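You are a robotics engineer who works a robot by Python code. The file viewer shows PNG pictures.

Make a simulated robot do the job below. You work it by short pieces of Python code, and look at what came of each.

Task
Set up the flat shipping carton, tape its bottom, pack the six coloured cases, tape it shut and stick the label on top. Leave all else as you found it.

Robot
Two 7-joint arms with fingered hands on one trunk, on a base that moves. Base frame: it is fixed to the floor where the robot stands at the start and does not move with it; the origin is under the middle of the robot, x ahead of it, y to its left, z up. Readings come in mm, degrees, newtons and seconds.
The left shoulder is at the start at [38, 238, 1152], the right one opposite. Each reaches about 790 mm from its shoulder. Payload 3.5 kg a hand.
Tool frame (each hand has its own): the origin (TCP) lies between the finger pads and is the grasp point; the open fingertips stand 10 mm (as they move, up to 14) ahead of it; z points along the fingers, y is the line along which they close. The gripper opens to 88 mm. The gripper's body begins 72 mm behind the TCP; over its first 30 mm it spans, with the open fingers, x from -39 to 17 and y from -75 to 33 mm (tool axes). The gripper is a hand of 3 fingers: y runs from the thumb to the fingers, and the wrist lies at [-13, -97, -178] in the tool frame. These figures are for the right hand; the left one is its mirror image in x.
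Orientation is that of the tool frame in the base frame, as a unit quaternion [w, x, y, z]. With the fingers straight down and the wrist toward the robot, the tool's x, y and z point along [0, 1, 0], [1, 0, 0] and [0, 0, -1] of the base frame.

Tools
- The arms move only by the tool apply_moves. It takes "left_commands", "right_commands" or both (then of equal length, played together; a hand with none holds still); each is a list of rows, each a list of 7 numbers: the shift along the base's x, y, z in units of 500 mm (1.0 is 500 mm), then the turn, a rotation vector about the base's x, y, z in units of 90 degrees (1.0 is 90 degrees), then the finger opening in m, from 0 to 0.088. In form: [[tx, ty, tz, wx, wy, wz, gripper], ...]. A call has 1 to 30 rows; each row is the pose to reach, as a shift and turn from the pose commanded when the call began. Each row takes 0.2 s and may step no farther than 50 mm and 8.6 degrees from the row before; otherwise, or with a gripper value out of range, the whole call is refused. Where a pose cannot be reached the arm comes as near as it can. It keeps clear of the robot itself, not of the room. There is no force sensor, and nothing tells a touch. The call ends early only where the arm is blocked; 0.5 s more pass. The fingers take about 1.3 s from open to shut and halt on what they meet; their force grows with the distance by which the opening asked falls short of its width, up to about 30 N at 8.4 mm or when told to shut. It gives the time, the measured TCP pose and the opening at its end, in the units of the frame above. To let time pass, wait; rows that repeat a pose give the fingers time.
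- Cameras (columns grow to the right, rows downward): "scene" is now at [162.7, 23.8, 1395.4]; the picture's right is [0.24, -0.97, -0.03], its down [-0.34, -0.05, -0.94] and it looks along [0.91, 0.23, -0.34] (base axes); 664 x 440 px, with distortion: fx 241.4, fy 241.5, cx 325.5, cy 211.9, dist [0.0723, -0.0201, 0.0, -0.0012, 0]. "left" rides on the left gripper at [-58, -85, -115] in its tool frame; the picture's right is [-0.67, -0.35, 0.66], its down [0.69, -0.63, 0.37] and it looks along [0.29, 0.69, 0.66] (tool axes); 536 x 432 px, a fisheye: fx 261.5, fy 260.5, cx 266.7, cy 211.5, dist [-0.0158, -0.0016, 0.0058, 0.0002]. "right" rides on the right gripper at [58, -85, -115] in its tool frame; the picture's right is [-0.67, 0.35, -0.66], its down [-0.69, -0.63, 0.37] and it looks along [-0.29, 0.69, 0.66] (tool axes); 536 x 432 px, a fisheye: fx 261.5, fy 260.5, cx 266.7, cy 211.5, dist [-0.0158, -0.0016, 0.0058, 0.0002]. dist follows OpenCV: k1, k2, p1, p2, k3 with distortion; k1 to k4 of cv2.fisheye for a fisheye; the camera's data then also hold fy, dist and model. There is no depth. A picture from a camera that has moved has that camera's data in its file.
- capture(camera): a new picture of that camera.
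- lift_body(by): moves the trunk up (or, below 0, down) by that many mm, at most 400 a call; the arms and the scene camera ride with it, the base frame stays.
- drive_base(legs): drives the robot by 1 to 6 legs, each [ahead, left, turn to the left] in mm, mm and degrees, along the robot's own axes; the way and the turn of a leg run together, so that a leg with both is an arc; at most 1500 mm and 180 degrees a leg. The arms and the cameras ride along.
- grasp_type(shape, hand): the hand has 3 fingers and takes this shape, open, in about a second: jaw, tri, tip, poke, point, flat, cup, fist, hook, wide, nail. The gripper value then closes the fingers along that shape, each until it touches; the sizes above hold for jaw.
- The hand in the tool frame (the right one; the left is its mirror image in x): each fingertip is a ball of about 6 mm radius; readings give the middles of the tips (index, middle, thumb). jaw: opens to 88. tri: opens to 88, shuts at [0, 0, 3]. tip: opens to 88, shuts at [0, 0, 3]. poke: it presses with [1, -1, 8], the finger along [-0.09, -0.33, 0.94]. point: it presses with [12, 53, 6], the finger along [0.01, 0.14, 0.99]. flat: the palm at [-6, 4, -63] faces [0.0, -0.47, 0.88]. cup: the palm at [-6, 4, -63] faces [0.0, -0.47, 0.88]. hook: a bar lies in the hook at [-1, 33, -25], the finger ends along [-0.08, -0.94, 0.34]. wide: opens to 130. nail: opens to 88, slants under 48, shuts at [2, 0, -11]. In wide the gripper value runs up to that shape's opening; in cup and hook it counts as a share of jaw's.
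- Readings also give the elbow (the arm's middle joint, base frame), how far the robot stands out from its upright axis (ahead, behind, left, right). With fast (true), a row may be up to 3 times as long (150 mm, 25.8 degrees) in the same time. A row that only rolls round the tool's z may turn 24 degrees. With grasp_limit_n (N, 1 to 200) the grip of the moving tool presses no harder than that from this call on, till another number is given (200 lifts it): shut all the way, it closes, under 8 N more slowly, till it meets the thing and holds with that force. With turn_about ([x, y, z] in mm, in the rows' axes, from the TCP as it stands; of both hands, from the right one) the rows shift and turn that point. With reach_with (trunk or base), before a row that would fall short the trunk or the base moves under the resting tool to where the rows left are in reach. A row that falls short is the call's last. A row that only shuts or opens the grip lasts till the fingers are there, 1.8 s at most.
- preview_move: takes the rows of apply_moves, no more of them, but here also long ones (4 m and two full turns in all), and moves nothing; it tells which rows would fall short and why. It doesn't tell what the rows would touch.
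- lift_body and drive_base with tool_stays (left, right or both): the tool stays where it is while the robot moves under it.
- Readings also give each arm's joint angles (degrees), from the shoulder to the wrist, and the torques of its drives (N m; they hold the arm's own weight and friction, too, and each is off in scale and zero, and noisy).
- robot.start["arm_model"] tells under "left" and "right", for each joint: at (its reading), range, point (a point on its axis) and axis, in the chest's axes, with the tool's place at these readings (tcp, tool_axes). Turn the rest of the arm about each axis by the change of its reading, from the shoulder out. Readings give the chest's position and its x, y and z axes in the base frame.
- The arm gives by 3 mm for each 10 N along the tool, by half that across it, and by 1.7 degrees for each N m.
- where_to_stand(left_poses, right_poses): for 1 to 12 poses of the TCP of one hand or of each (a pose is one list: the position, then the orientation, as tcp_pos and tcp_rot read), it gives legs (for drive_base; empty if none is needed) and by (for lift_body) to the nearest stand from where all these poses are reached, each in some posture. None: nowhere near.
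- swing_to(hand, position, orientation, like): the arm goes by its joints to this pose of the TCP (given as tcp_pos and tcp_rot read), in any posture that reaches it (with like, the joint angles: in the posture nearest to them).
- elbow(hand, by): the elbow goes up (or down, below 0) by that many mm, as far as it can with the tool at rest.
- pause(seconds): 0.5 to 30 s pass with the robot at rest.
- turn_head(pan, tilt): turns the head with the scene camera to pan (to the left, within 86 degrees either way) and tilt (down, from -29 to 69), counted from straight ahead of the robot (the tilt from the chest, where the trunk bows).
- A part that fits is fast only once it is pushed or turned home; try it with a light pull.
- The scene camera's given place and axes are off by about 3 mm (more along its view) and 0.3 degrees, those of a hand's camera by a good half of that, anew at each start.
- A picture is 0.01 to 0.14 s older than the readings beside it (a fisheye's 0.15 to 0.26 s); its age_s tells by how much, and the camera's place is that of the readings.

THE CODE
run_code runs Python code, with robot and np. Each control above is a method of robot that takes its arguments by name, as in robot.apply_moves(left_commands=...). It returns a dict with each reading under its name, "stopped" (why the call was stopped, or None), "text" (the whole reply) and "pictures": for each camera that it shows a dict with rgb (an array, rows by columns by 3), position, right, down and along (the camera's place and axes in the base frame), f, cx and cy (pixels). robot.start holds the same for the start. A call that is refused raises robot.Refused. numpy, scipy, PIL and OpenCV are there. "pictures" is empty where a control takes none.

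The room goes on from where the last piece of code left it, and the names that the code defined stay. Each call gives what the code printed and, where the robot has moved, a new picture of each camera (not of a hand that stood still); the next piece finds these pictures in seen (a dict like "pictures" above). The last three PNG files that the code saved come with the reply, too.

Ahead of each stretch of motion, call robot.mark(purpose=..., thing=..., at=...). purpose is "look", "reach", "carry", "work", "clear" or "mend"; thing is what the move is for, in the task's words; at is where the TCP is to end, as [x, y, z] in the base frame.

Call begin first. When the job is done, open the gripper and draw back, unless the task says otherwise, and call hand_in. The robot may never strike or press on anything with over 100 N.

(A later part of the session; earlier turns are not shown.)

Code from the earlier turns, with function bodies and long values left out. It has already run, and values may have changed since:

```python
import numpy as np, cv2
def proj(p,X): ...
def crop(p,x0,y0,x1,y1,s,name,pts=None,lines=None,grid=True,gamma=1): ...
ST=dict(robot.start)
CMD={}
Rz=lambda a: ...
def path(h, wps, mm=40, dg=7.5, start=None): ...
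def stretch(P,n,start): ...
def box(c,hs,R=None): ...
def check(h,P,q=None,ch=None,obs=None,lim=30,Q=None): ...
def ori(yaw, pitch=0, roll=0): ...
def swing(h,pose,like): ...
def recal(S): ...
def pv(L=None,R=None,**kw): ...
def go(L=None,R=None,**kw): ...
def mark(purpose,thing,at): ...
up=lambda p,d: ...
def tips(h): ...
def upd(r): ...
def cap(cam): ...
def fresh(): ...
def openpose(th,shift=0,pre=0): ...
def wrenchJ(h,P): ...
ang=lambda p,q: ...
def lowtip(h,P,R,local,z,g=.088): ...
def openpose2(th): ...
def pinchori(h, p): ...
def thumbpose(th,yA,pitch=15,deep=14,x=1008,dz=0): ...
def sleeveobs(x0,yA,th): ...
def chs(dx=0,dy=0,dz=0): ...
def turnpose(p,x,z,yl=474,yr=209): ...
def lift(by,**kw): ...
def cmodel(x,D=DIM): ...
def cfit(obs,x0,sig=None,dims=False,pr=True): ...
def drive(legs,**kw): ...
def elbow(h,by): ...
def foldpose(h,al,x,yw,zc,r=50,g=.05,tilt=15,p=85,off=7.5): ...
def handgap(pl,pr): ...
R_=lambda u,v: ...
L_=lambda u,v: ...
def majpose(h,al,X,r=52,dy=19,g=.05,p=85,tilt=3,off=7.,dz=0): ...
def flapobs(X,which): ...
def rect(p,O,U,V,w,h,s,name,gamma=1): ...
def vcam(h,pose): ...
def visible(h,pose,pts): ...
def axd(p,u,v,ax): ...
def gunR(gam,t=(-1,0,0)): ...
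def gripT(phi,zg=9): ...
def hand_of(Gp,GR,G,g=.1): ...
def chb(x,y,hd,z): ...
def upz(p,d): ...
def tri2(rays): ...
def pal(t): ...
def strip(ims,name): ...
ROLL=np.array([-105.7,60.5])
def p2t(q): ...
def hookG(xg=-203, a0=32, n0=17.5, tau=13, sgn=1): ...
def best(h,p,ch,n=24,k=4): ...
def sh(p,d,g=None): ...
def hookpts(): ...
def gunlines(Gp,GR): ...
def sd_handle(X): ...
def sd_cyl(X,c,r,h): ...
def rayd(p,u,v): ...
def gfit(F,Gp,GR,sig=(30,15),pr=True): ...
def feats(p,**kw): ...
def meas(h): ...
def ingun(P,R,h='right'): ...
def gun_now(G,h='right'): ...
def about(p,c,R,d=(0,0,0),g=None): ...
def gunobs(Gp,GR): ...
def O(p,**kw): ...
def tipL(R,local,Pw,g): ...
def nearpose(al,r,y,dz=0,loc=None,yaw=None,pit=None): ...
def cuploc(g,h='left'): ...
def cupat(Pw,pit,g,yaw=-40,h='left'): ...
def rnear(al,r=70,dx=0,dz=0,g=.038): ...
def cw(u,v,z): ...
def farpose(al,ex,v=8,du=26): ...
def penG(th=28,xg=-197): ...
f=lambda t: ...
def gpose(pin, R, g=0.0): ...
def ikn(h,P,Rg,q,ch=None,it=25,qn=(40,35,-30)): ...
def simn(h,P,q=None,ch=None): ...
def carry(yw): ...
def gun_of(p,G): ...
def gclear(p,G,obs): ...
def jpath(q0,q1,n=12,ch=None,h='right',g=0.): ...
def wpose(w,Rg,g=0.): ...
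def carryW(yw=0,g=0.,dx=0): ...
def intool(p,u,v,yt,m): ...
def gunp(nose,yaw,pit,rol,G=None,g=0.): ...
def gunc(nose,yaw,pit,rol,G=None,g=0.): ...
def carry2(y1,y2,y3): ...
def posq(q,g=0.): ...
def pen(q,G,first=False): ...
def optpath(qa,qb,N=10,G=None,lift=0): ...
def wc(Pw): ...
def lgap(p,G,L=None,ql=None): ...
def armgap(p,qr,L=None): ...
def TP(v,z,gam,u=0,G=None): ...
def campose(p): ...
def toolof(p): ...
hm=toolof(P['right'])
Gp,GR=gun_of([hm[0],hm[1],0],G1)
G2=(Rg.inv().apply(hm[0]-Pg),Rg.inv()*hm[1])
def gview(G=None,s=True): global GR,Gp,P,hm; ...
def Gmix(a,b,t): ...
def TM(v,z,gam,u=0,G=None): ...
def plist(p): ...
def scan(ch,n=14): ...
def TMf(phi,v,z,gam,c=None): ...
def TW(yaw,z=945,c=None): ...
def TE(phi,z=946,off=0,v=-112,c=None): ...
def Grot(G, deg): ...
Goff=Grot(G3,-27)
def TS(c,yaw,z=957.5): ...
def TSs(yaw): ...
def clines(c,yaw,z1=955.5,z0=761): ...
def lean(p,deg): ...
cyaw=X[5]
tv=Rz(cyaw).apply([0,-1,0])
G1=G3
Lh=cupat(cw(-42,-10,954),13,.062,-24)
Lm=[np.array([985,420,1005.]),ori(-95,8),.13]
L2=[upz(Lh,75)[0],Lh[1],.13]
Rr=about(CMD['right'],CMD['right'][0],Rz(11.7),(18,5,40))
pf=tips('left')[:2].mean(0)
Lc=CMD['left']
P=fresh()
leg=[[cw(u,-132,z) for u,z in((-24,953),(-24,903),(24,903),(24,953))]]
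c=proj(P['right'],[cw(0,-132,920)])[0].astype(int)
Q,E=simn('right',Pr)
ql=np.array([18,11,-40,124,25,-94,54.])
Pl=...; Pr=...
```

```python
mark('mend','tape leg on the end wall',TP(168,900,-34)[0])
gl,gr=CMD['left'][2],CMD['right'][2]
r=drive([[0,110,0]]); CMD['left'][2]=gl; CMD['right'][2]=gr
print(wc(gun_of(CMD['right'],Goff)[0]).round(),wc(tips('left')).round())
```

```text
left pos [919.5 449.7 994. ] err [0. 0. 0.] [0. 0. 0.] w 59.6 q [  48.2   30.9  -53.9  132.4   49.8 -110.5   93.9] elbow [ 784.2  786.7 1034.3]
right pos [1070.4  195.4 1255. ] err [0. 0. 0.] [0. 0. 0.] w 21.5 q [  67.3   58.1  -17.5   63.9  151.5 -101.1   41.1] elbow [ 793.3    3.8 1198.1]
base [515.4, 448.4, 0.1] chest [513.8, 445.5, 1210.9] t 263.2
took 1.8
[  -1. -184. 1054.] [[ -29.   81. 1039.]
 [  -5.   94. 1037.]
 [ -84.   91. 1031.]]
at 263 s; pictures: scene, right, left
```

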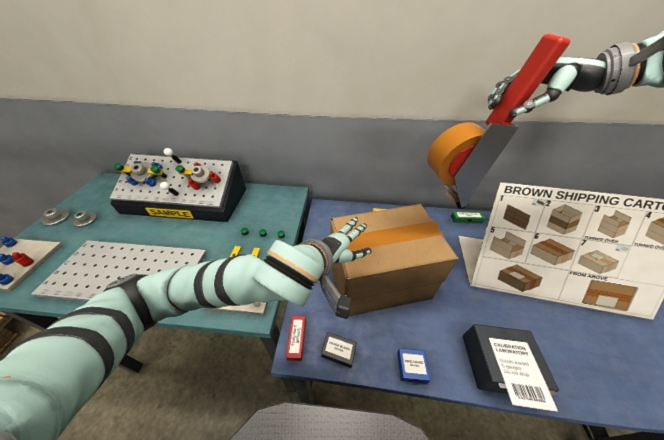

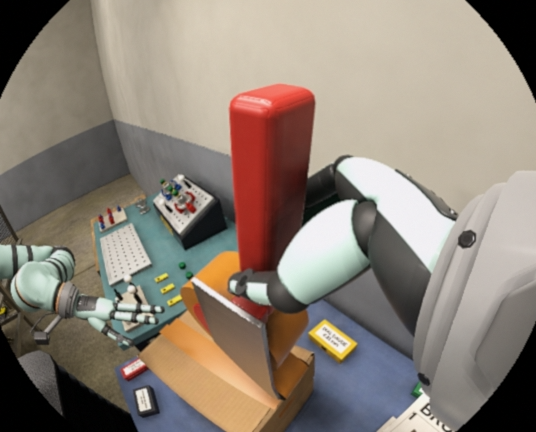

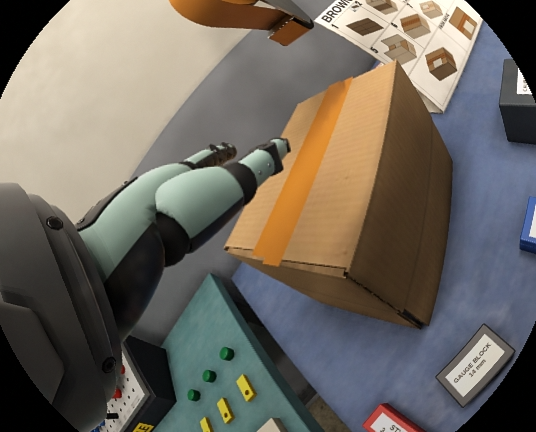

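```python
P=fresh()
crop(P['scene'],310,185,480,325,7,'/tmp/a.png',gamma=.8)
crop(P['left'],210,40,470,340,4,'/tmp/b.png',gamma=.7)
crop(P['right'],120,290,330,432,5,'/tmp/c.png',gamma=.7)
```

```text
at 263 s; pictures: a.png, b.png, c.png
```

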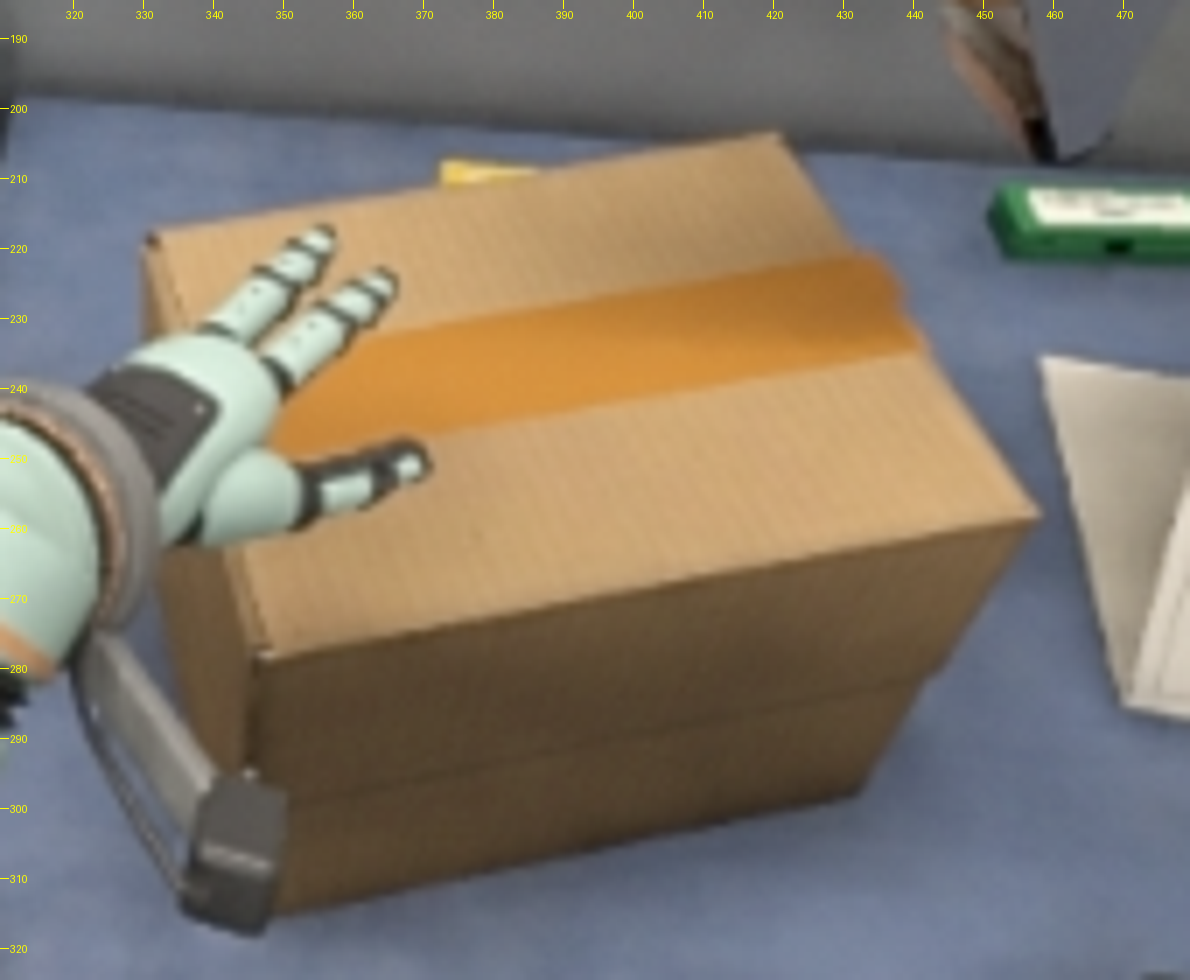

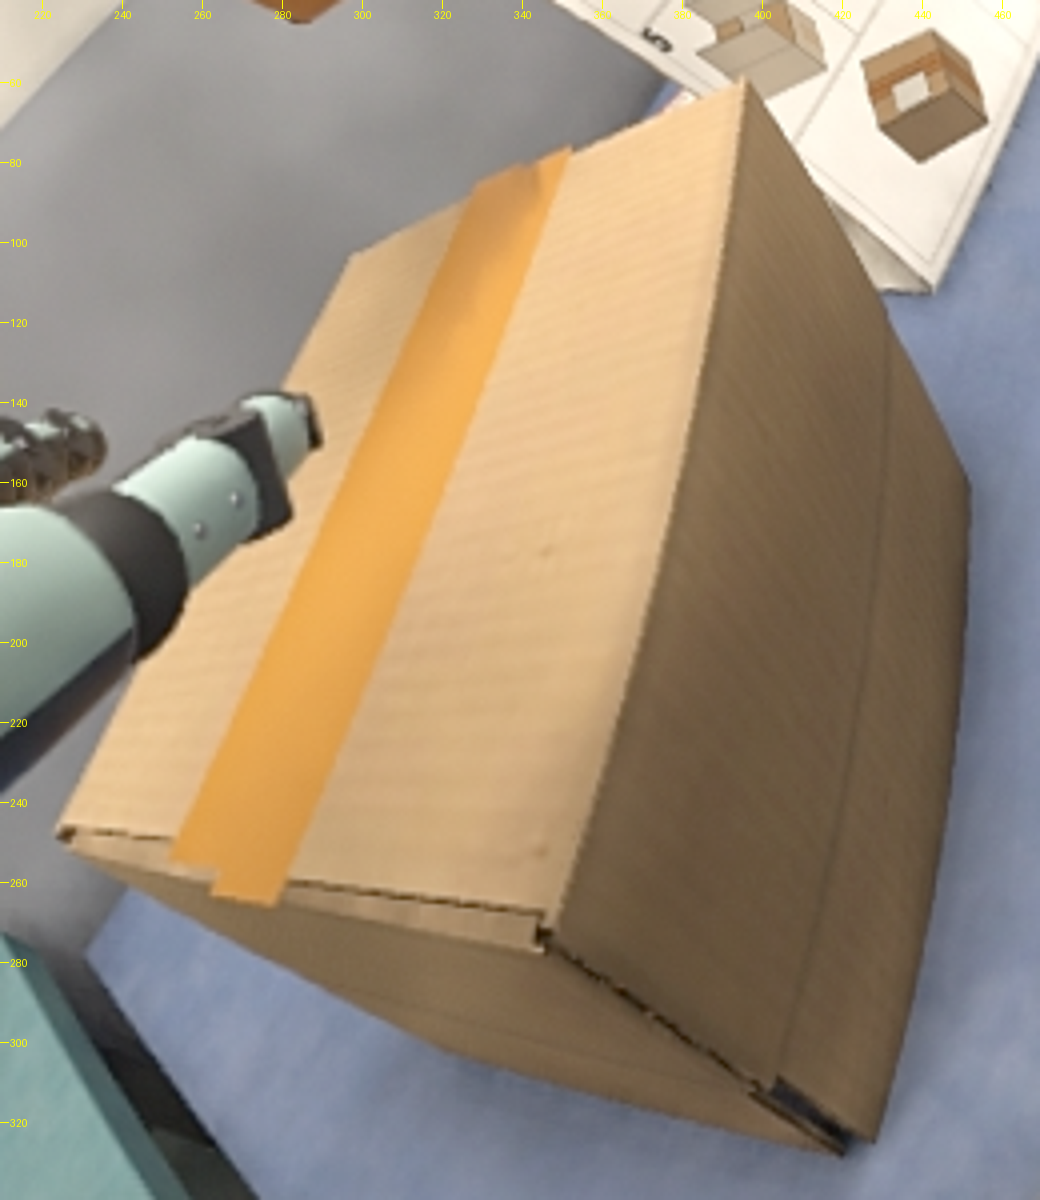

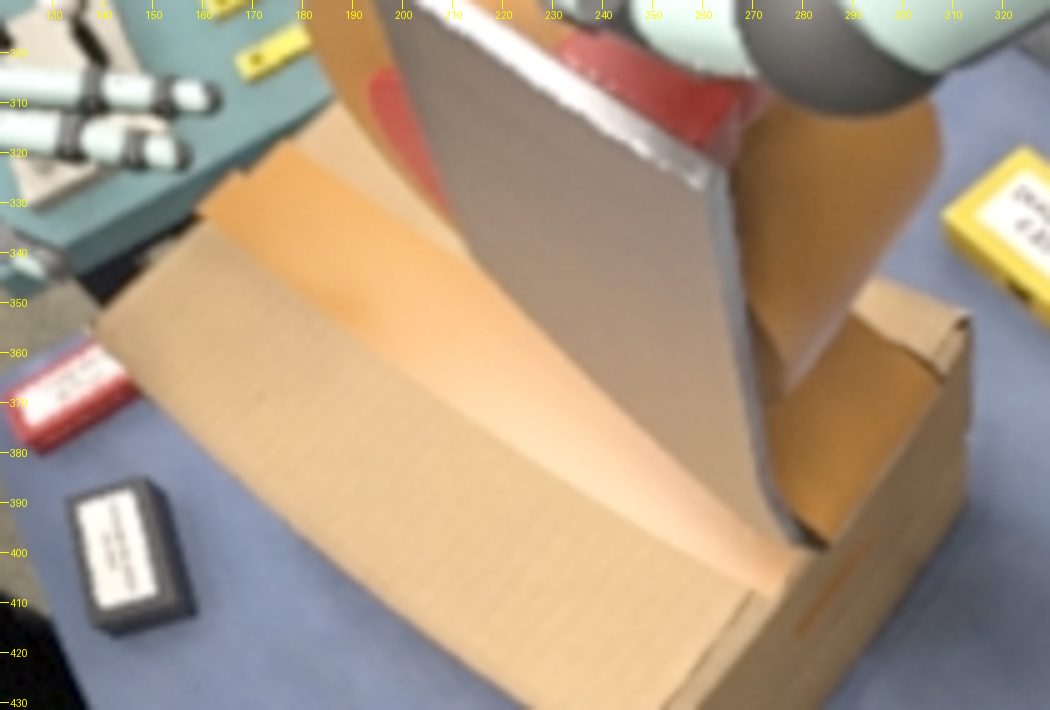

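```python
Pr=path('right',[TP(-90,1055,18,15),TP(30,1050,3,30),TP(150,1025,-13,15),TP(182,965,-27,0),TP(166,903,-33,0)],mm=38,dg=6)
Pl=path('left',[sh(Lh,[0,15,30])+[30],upz(Lh,8)+[12],Lh+[4]]); nl=len(Pl); Pl+= [Pl[-1]]*(len(Pr)-len(Pl))
Ql=simn('left',Pl)[0]; print(nl,len(Pr),min(lgap(p,G1,l,q)[0] for p,l,q in zip(Pr,Pl,Ql)))
r=go(L=Pl,R=Pr); print(wc(tips('left')).round(1),ST['right_fingertips'])
gview()
```

```text
9 19 79
left pos [917.8 337.1 921.9] err [-0.8 -0.9  2.1] [-0.3 -1.  -0. ] w 47.9 q [  50.9   12.7  -68.   109.8   31.3 -101.4   97.2] elbow [ 789.7  685.9 1008.6]
right pos [ 939.   631.3 1046.8] err [ 0.2 -1.9 -0.4] [ 0.2  0.2 -0.1] w 21.5 q [100.    6.9 -73.5  80.6  91.6 -94.9  94.7] elbow [ 856.8  307.9 1238.7]
base [515.4, 448.1, 0.1] chest [512.7, 444.6, 1210.9] t 268.3
[[ -65.3  -22.1  957.2]
 [ -44.7  -10.9  955.9]
 [-119.2  -16.1  959. ]] [[4.0, 10.7, 2.2], [-10.2, 19.2, 2.8], [1.2, -20.1, 1.9]]
roller by hand pose [ -0.7 165.6 902.4]
at 268 s; pictures: scene, right, left, a.png, b.png
```

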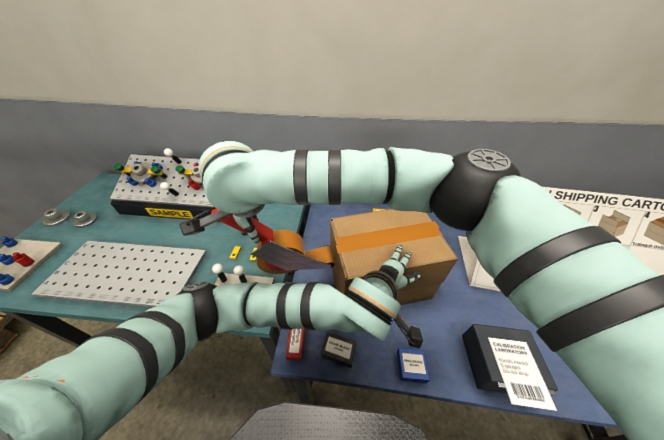

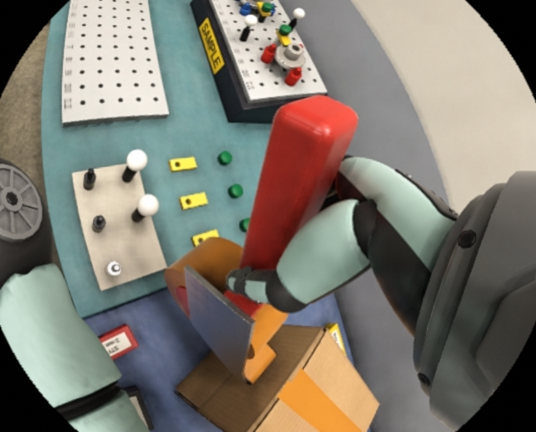

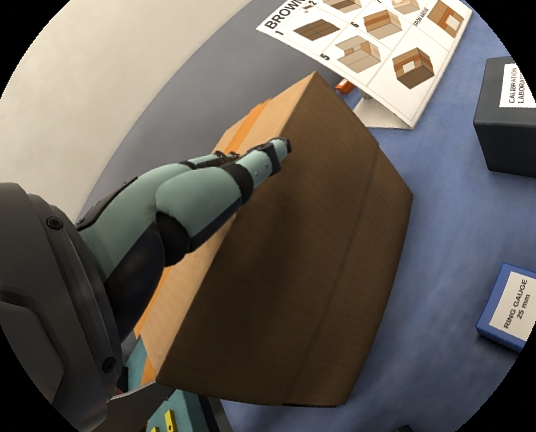

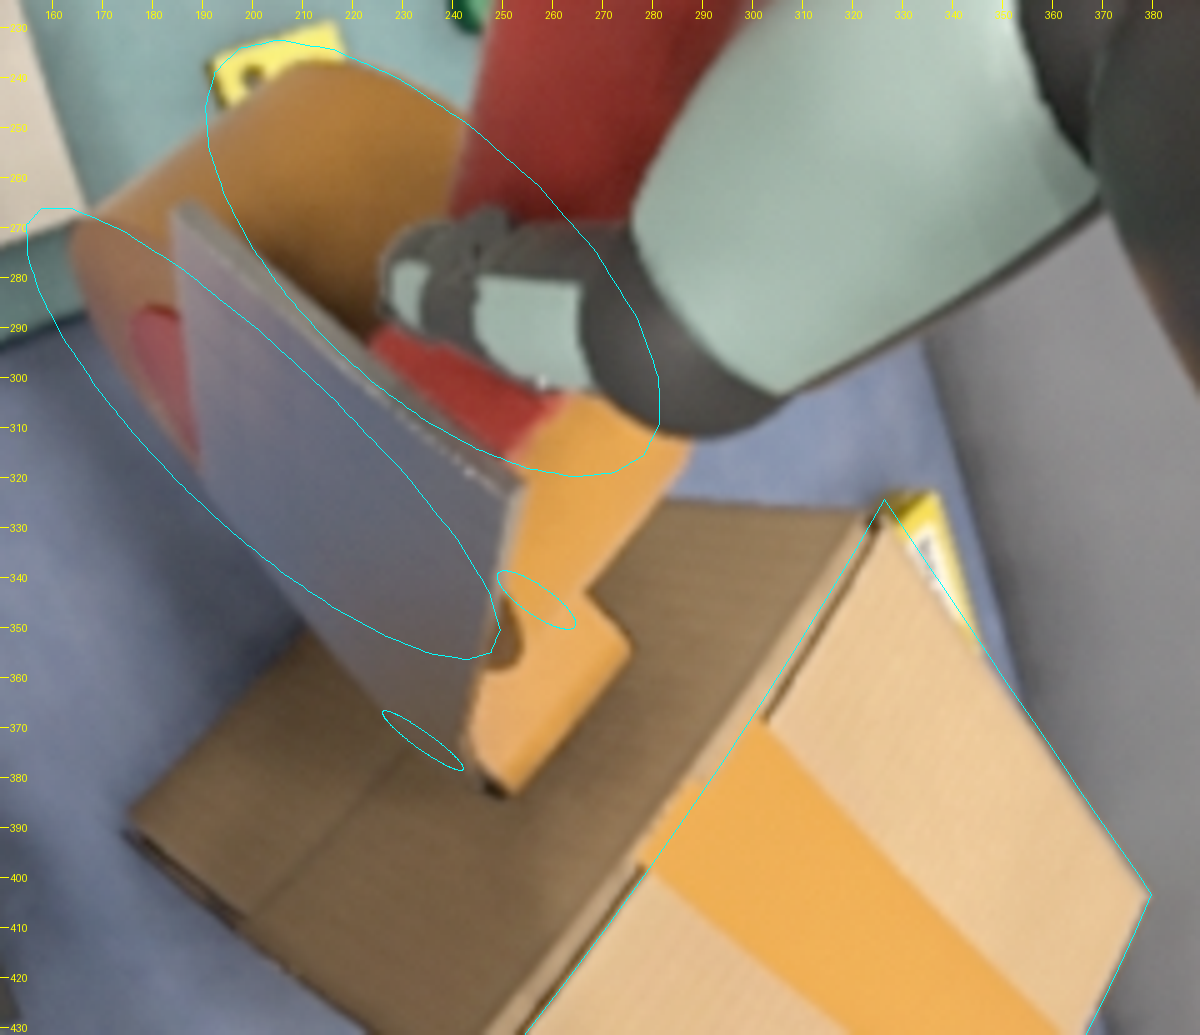

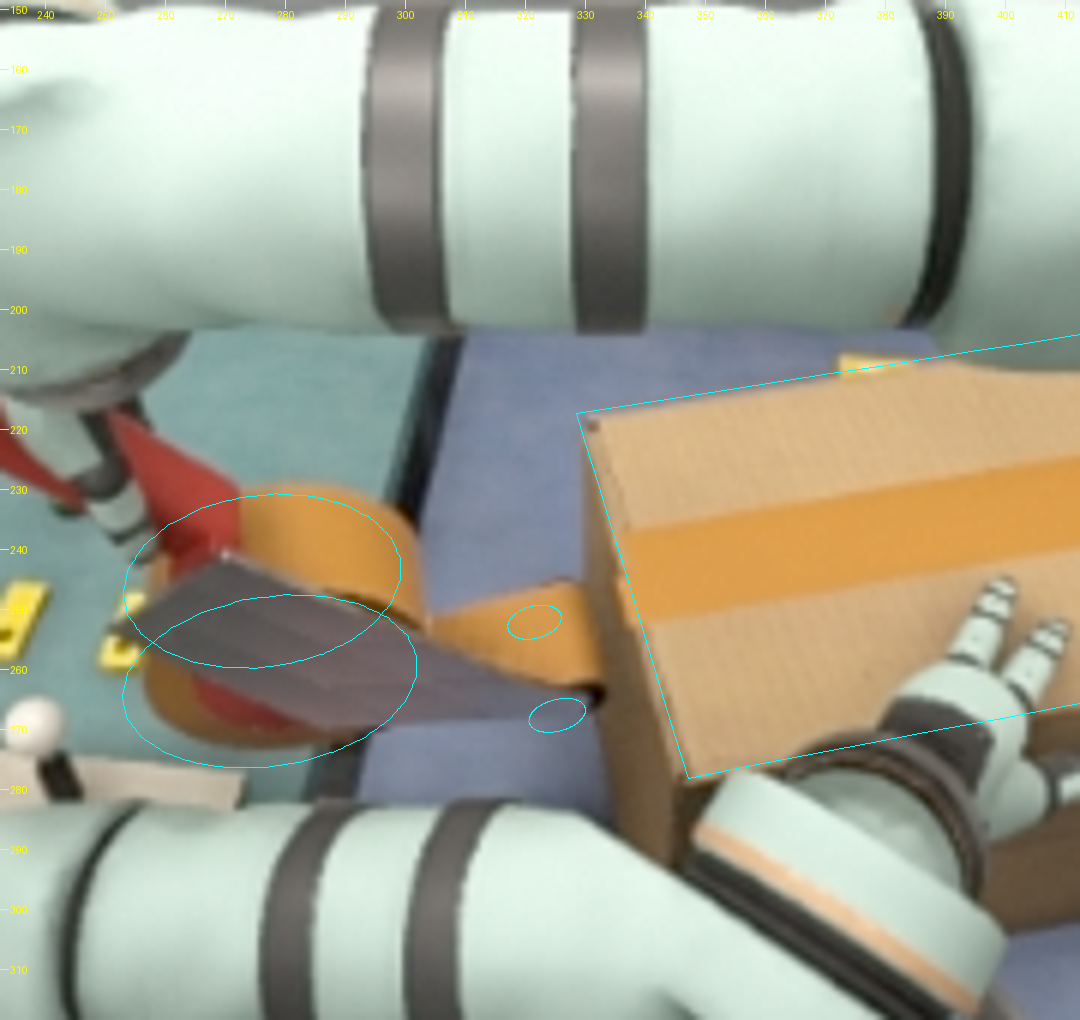

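```python
crop(P['right'],255,80,375,200,5,'/tmp/c.png',gamma=.7)
crop(P['right'],150,225,310,400,6,'/tmp/b.png',gamma=.6)
crop(P['scene'],245,220,350,290,10,'/tmp/a.png',gamma=.7)
```

```text
at 268 s; pictures: c.png, b.png, a.png
```

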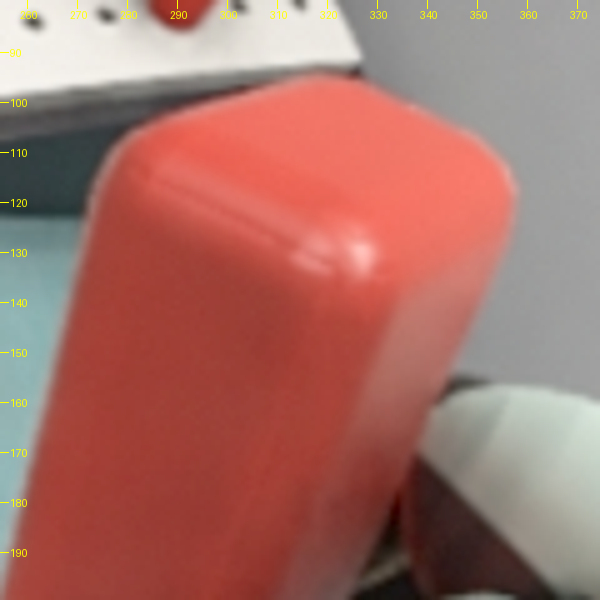

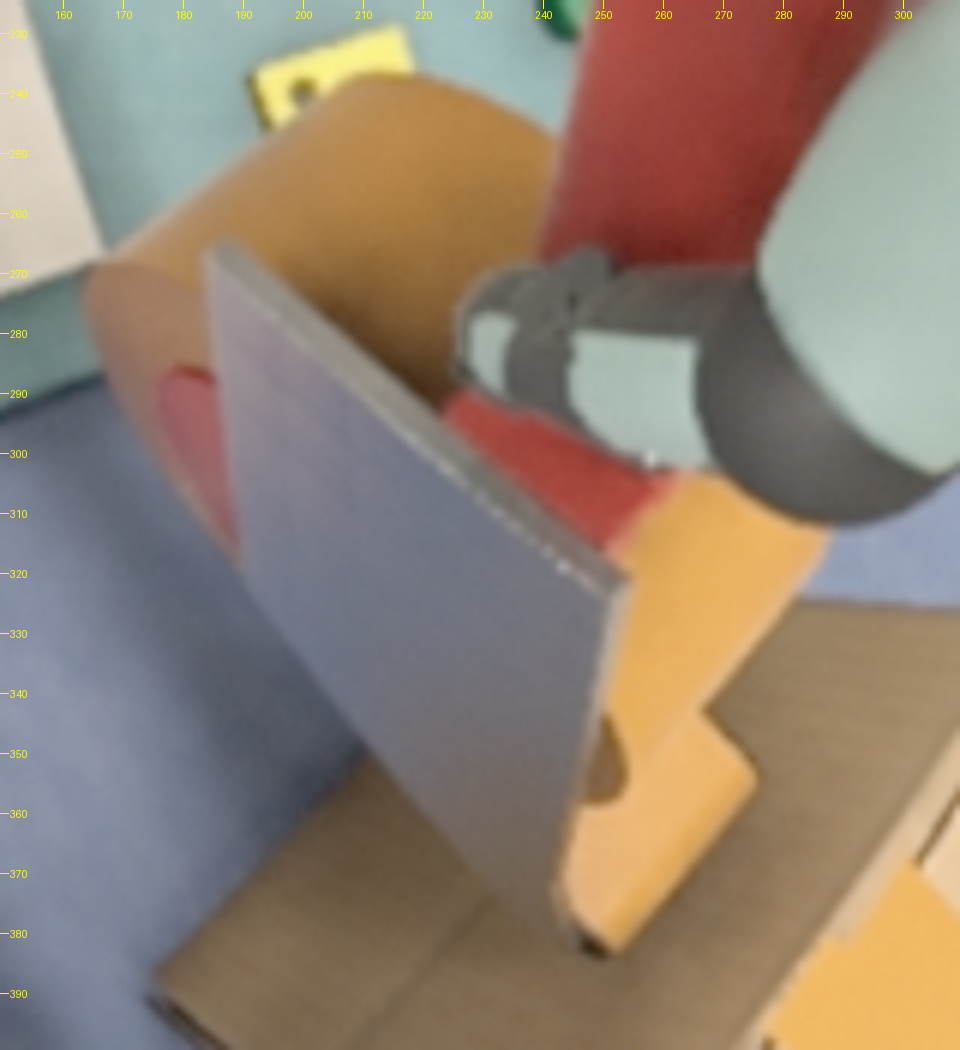

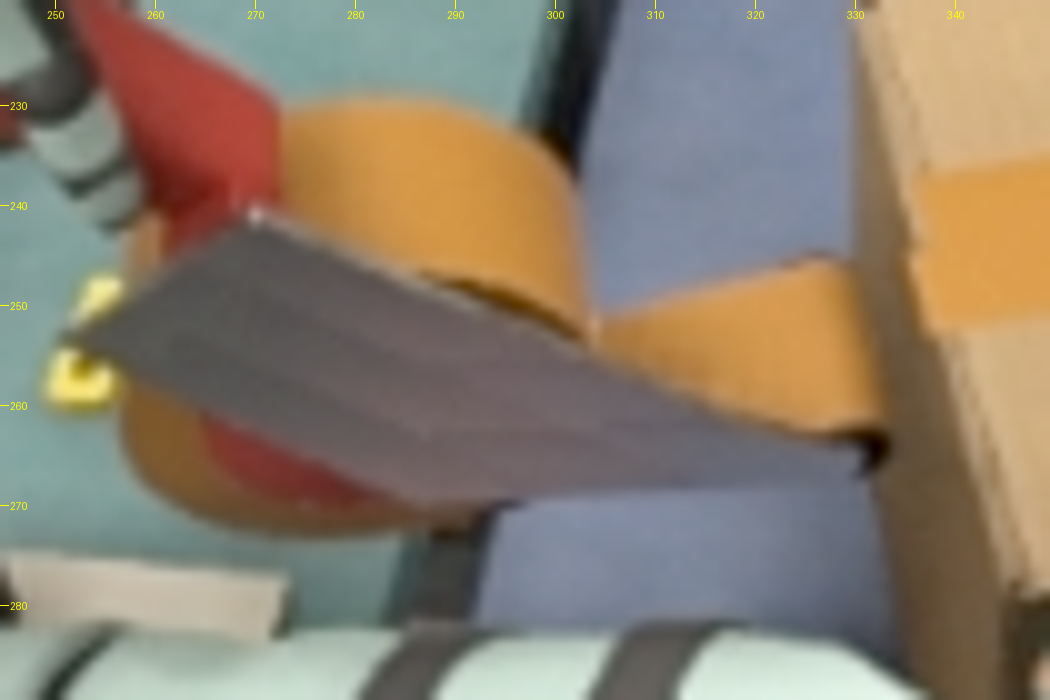

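```python
F=feats(P['right'],handle=[(272.7,119),(262.5,160),(248,225),(239,268),(357.7,120),(342,160),(324,198),(298,99),(319,94.3),(340,102.5)],roll=[(215,236.5),(190,251),(170,265),(236,243.5),(287.7,314),(275,333),(259,352)],rim_m=[(163.5,275),(169,292),(180,310)],roller=[(275.3,355),(265,369),(252.5,383)])
F+=feats(P['scene'],rim_m=[(256.7,262),(263,270),(275,273)],rim=[(283,229),(294,231),(301.5,237)],roller=[(326,245),(330.5,249),(333,262),(331,266.5)],handle=[(262,223),(272,230)])
Pg,Rg=gfit(F,Gp,GR)
G4=(Rg.inv().apply(hm[0]-Pg),Rg.inv()*hm[1]); print(G4[0],np.degrees((G4[1]*G2[1].inv()).as_rotvec()))
print('roller in carton',wc(Pg),'axis in carton',Rz(-cyaw).apply(Rg.apply([0,0,1])).round(3)*100,'rot vs ideal',np.degrees((gunR(-33,tv).inv()*Rg).as_rotvec()))
print('tips in gun',Rg.inv().apply(hm[0]+hm[1].apply(ST['right_fingertips'])-Pg).round(1))
```

```text
roller [988.  484.2 911.7] euler zyx [-71.6  53.9 -86.4]
[('rhandle', 1.1), ('rhandle', 1.0), ('rhandle', 0.3), ('rhandle', -0.6), ('rhandle', 0.1), ('rhandle', 0.7), ('rhandle', 0.9), ('rhandle', 0.4), ('rhandle', 0.1), ('rhandle', 0.4), ('rroll', 0.2), ('rroll', 0.2), ('rroll', 1.3), ('rroll', -0.0), ('rroll', -1.3), ('rroll', -1.0), ('rroll', -1.2), ('rrim-', 0.6), ('rrim-', 1.0), ('rrim-', 1.8), ('rroller', -0.2), ('rroller', 0.9), ('rroller', 0.2), ('srim-', -1.6), ('srim-', -1.6), ('srim-', -0.9), ('srim', -0.5), ('srim', -0.1), ('srim', 0.2), ('sroller', 1.2), ('sroller', 0.2), ('sroller', -1.3), ('sroller', 0.1), ('shandle', 2.1), ('shandle', 1.3)]
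[-201.3   45.9   -3.4] [0.2 1.8 0.1]
roller in carton [  1.7 155.  911.7] axis in carton [99.9 -2.4  3.7] rot vs ideal [ 2.3 -1.  -3.1]
tips in gun [[-201.7   53.2    5.6]
 [-193.9   44.3   17.2]
 [-200.    42.2  -23.2]]
at 268 s; pictures: none, as the robot has not moved
```

```python
def wview():
    global P,hm
    P=fresh(); hm=toolof(P['right'])
    crop(P['right'],200,300,330,420,8,'/tmp/a.png',gamma=.6)
    c=proj(P['scene'],[cw(0,135,930)])[0].astype(int); crop(P['scene'],c[0]-35,c[1]-35,c[0]+35,c[1]+35,12,'/tmp/b.png',gamma=.6)
r=go(R=path('right',[TP(144,903,-33)+[6]])); print(ST['right_fingertips']); wview()
```

```text
right pos [ 943.9  613.4 1046. ] err [-1.3  1.2 -1.2] [ 0.9  0.5 -0.2] w 21.2 q [ 98.5  10.8 -73.3  84.8  91.4 -94.4  94.6] elbow [ 866.5  284.  1238.6]
base [515.4, 448.1, 0.1] chest [512.3, 447.1, 1209.9] t 269.5
[[4.8, 11.5, 2.6], [-10.2, 19.2, 2.8], [-0.4, -20.1, 0.5]]
at 269 s; pictures: scene, right, a.png, b.png
```

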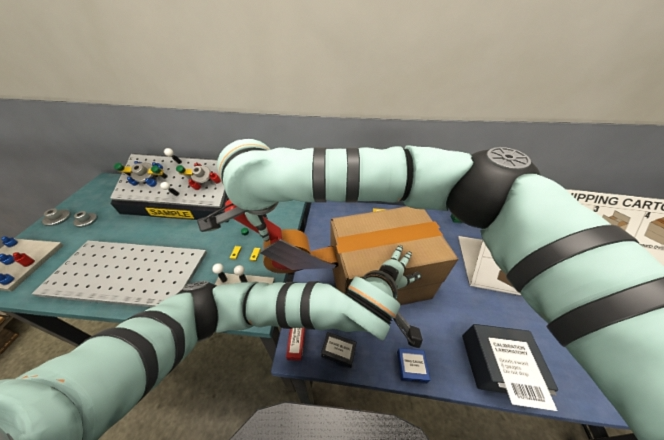

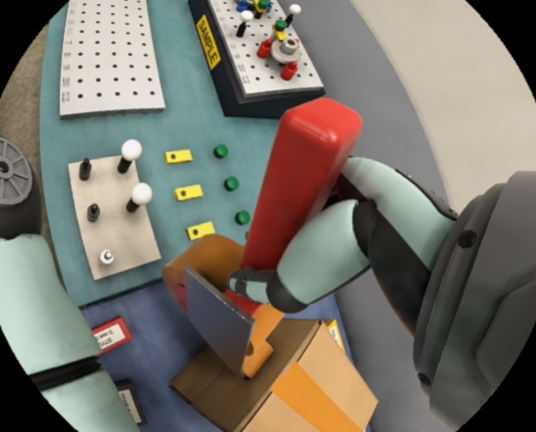

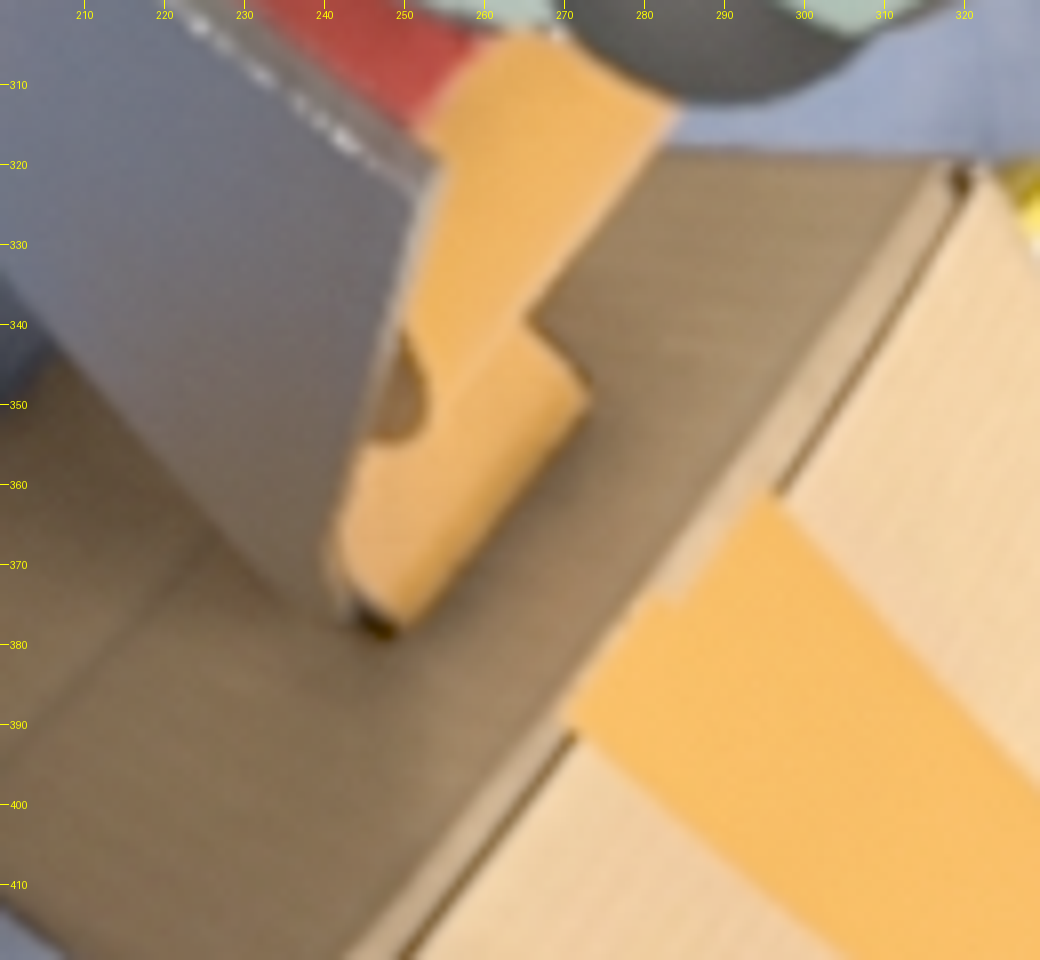

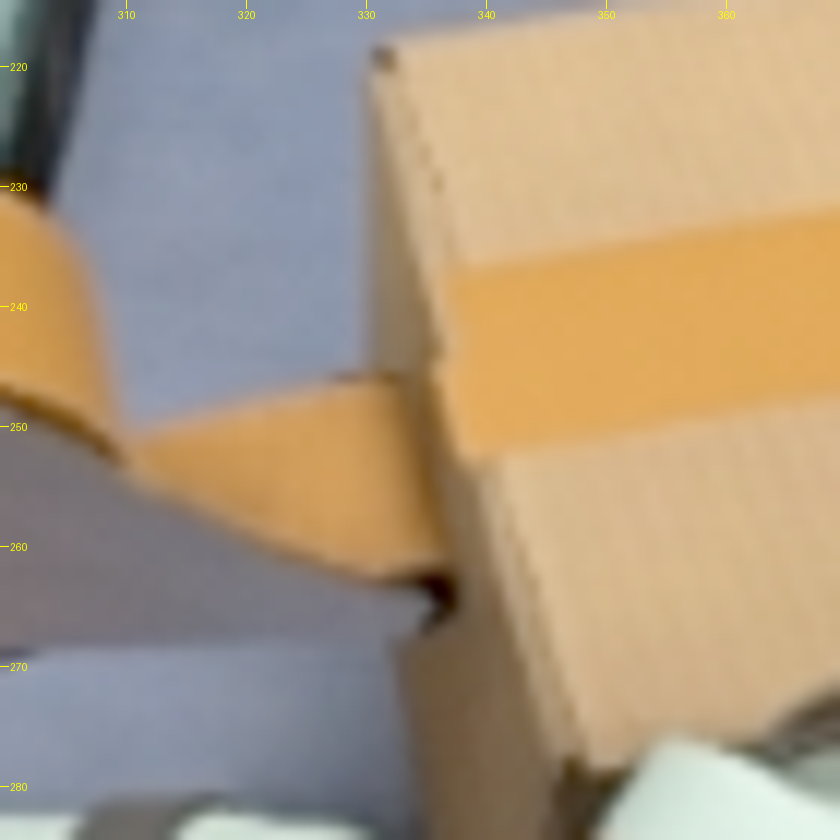

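```python
r=go(R=path('right',[TP(140,903,-33)+[6],TP(140,915,-33)+[4]])); print(ST['right_fingertips']); wview()
```

```text
right pos [ 946.1  609.  1058.5] err [-0.3  0.7 -0.7] [ 1.3  0.7 -0.1] w 21.1 q [ 99.3  12.1 -72.4  85.7  92.8 -95.   94.5] elbow [ 865.5  280.3 1247.3]
base [515.4, 448.0, 0.1] chest [512.4, 446.6, 1209.9] t 270.7
[[4.8, 11.5, 2.6], [-9.0, 19.4, 3.3], [0.9, -19.9, 0.3]]
at 271 s; pictures: scene, right, a.png, b.png
```

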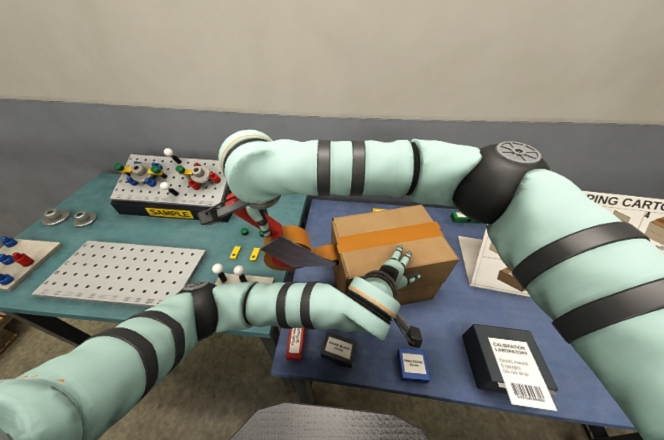

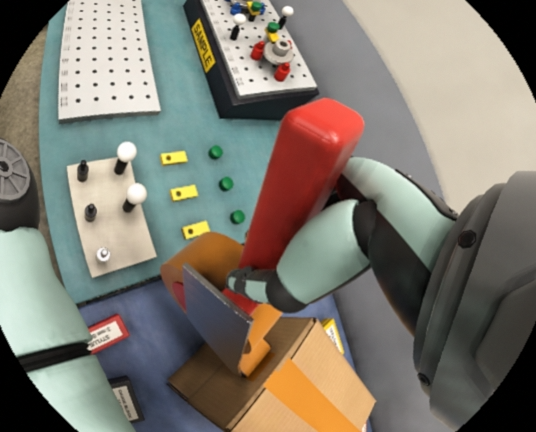

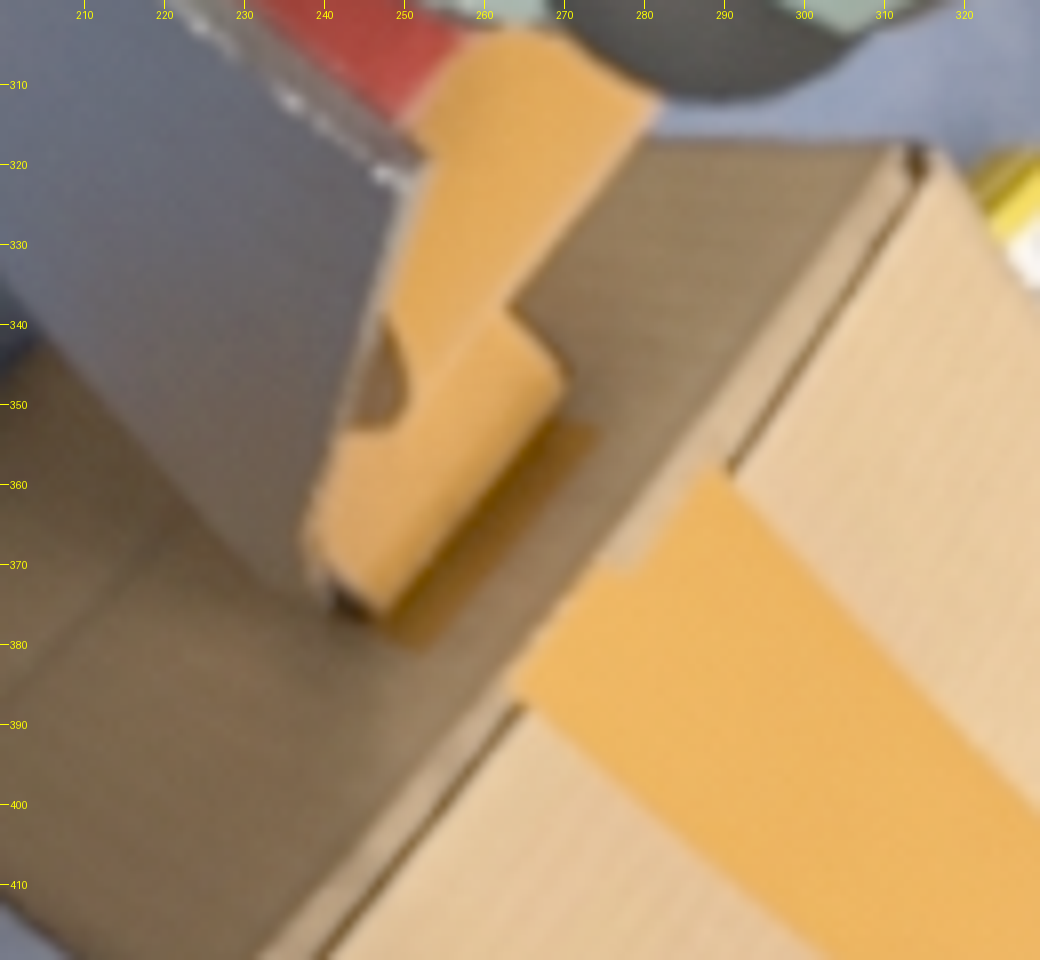

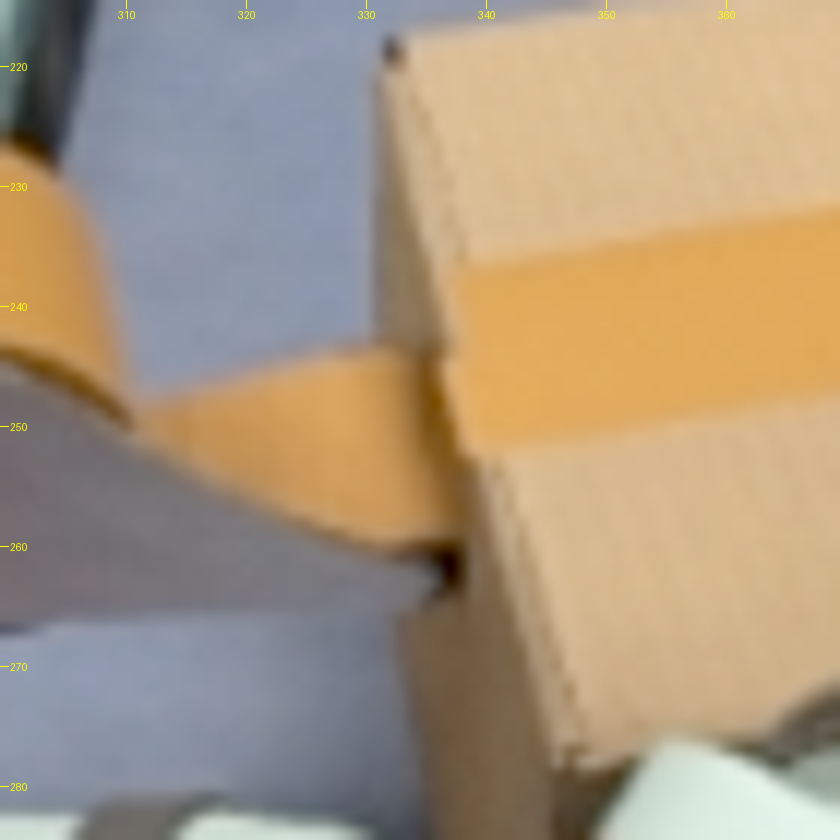

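```python
r=go(R=path('right',[TP(139,930,-33)+[5],TP(138.5,945,-31)+[5]])); print(ST['right_fingertips']); wview()
```

```text
right pos [ 945.7  602.6 1092.4] err [-2.6  0.6 -1.8] [1.2 0.5 0.2] w 21.5 q [101.3  15.2 -69.5  87.3  96.6 -95.9  93.8] elbow [ 865.6  266.7 1264.8]
base [515.4, 448.1, 0.1] chest [512.6, 446.3, 1211.0] t 272.9
[[5.0, 11.2, 1.8], [-8.2, 20.2, 3.6], [0.2, -19.8, 1.3]]
at 273 s; pictures: scene, right, left, a.png, b.png
```

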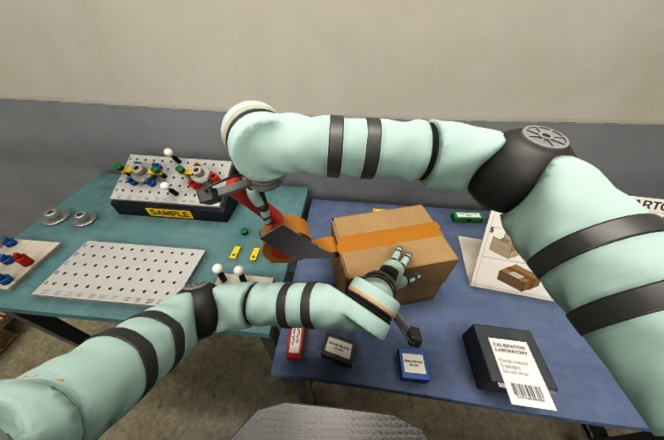

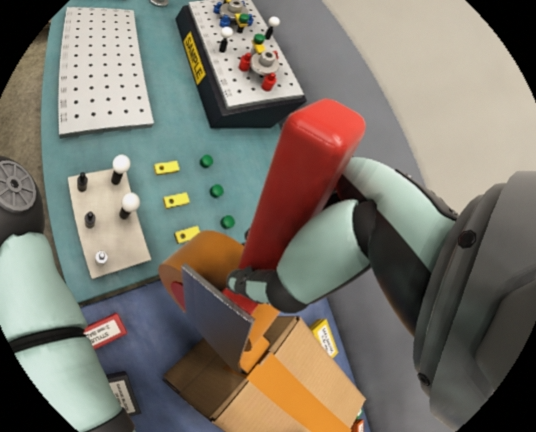

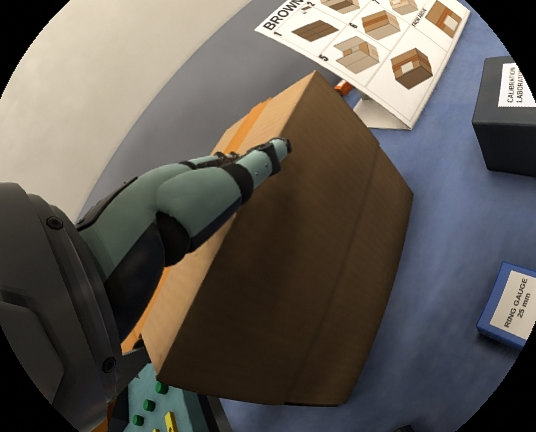

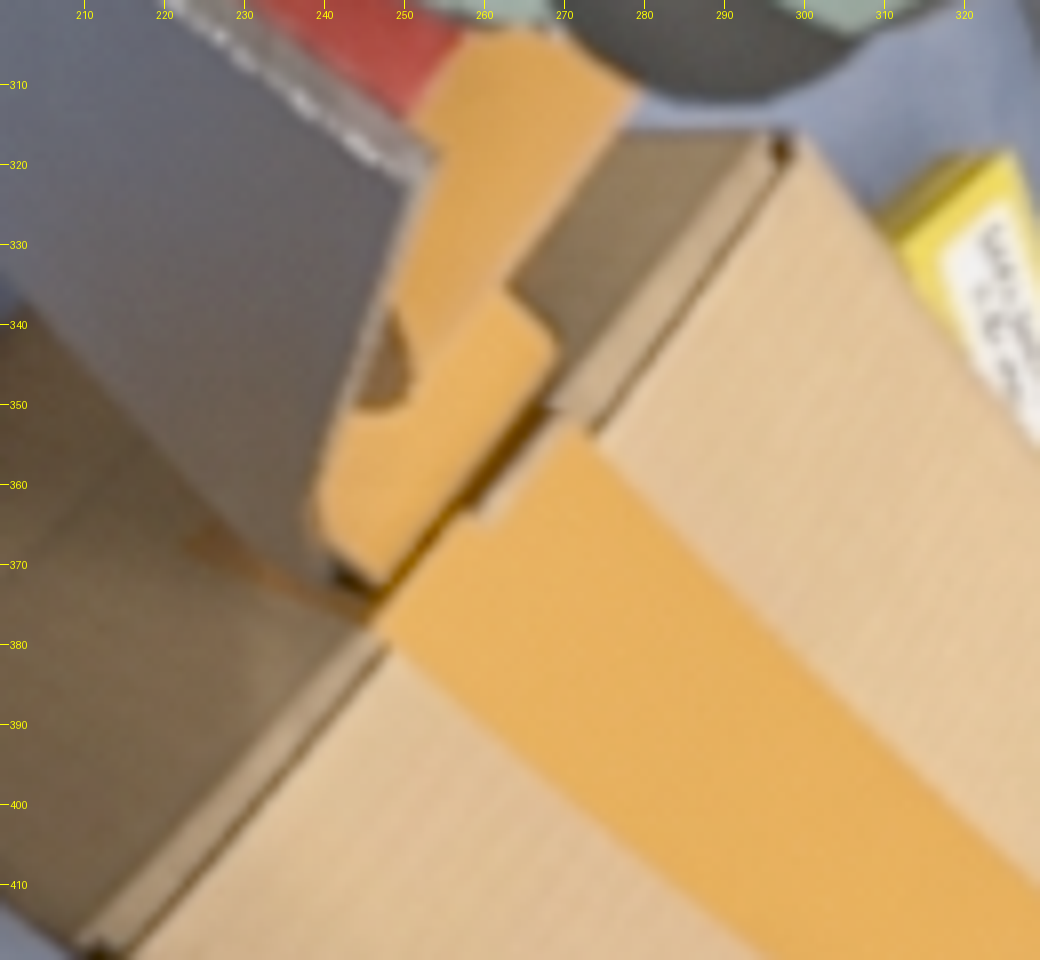

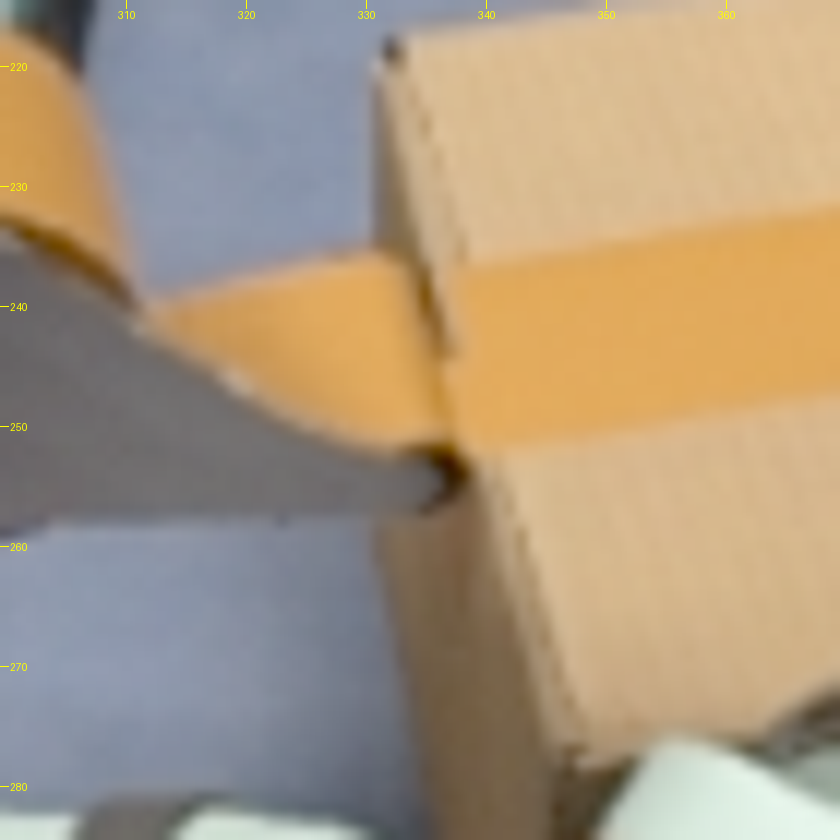

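```python
W=[TP(139,953,-25)+[6],TP(136,962,-16)+[6],TP(128,966,-5)+[7],TP(116,966,8)+[8],TP(108,985,12)+[15],TP(80,1040,14,15)+[30]]
Pr=path('right',W,dg=5)
print(min(lgap(p,G1)[0] for p in Pr))
r=go(R=Pr); print(ST['right_fingertips'])
Pl=path('left',[upz(CMD['left'],12)+[8],sh(CMD['left'],[-10,60,75])+[30]])
Pr=path('right',[TP(-20,1060,18,25),TP(-110,1060,22,20)],mm=40)
mark('mend','carton',Pl[-1][0])
print(min(lgap(p,G1,l)[0] for p,l in zip(stretch(Pr,8,CMD['right']),stretch(Pl,8,CMD['left']))))
r=go(L=Pl,R=Pr)
P=fresh(); c=proj(P['left'],[cw(0,132,930)])[0].astype(int); print(c)
crop(P['scene'],310,185,480,325,7,'/tmp/a.png',gamma=.7)
```

```text
56
right pos [1021.8  408.9 1245.6] err [-0.4 -1.1  0.6] [-0.   0.1  0.1] w 22.0 q [ 77.8  49.6 -35.   93.2 121.  -78.2  62.6] elbow [ 832.8   58.  1218.1]
base [515.4, 448.1, 0.1] chest [512.1, 444.2, 1211.0] t 281.1
[[6.5, 9.8, 1.6], [-8.2, 20.2, 3.6], [0.2, -19.8, 1.3]]
71
left pos [906.4 399.3 994.1] err [-2.2  1.3 -0.7] [ 0.1  0.1 -0.1] w 40.2 q [  49.2   19.4  -56.1  127.4   48.1 -118.5   97.1] elbow [ 794.2  725.  1010. ]
right pos [1089.   200.6 1260.4] err [-1.3 -1.7 -1.8] [0.  0.  0.3] w 21.9 q [  75.3   57.2  -24.8   57.4  150.1 -102.9   37.9] elbow [ 810.2   21.7 1223.1]
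base [515.4, 448.1, 0.1] chest [514.1, 443.6, 1210.1] t 283.5
[248 308]
at 284 s; pictures: scene, right, left, a.png
```

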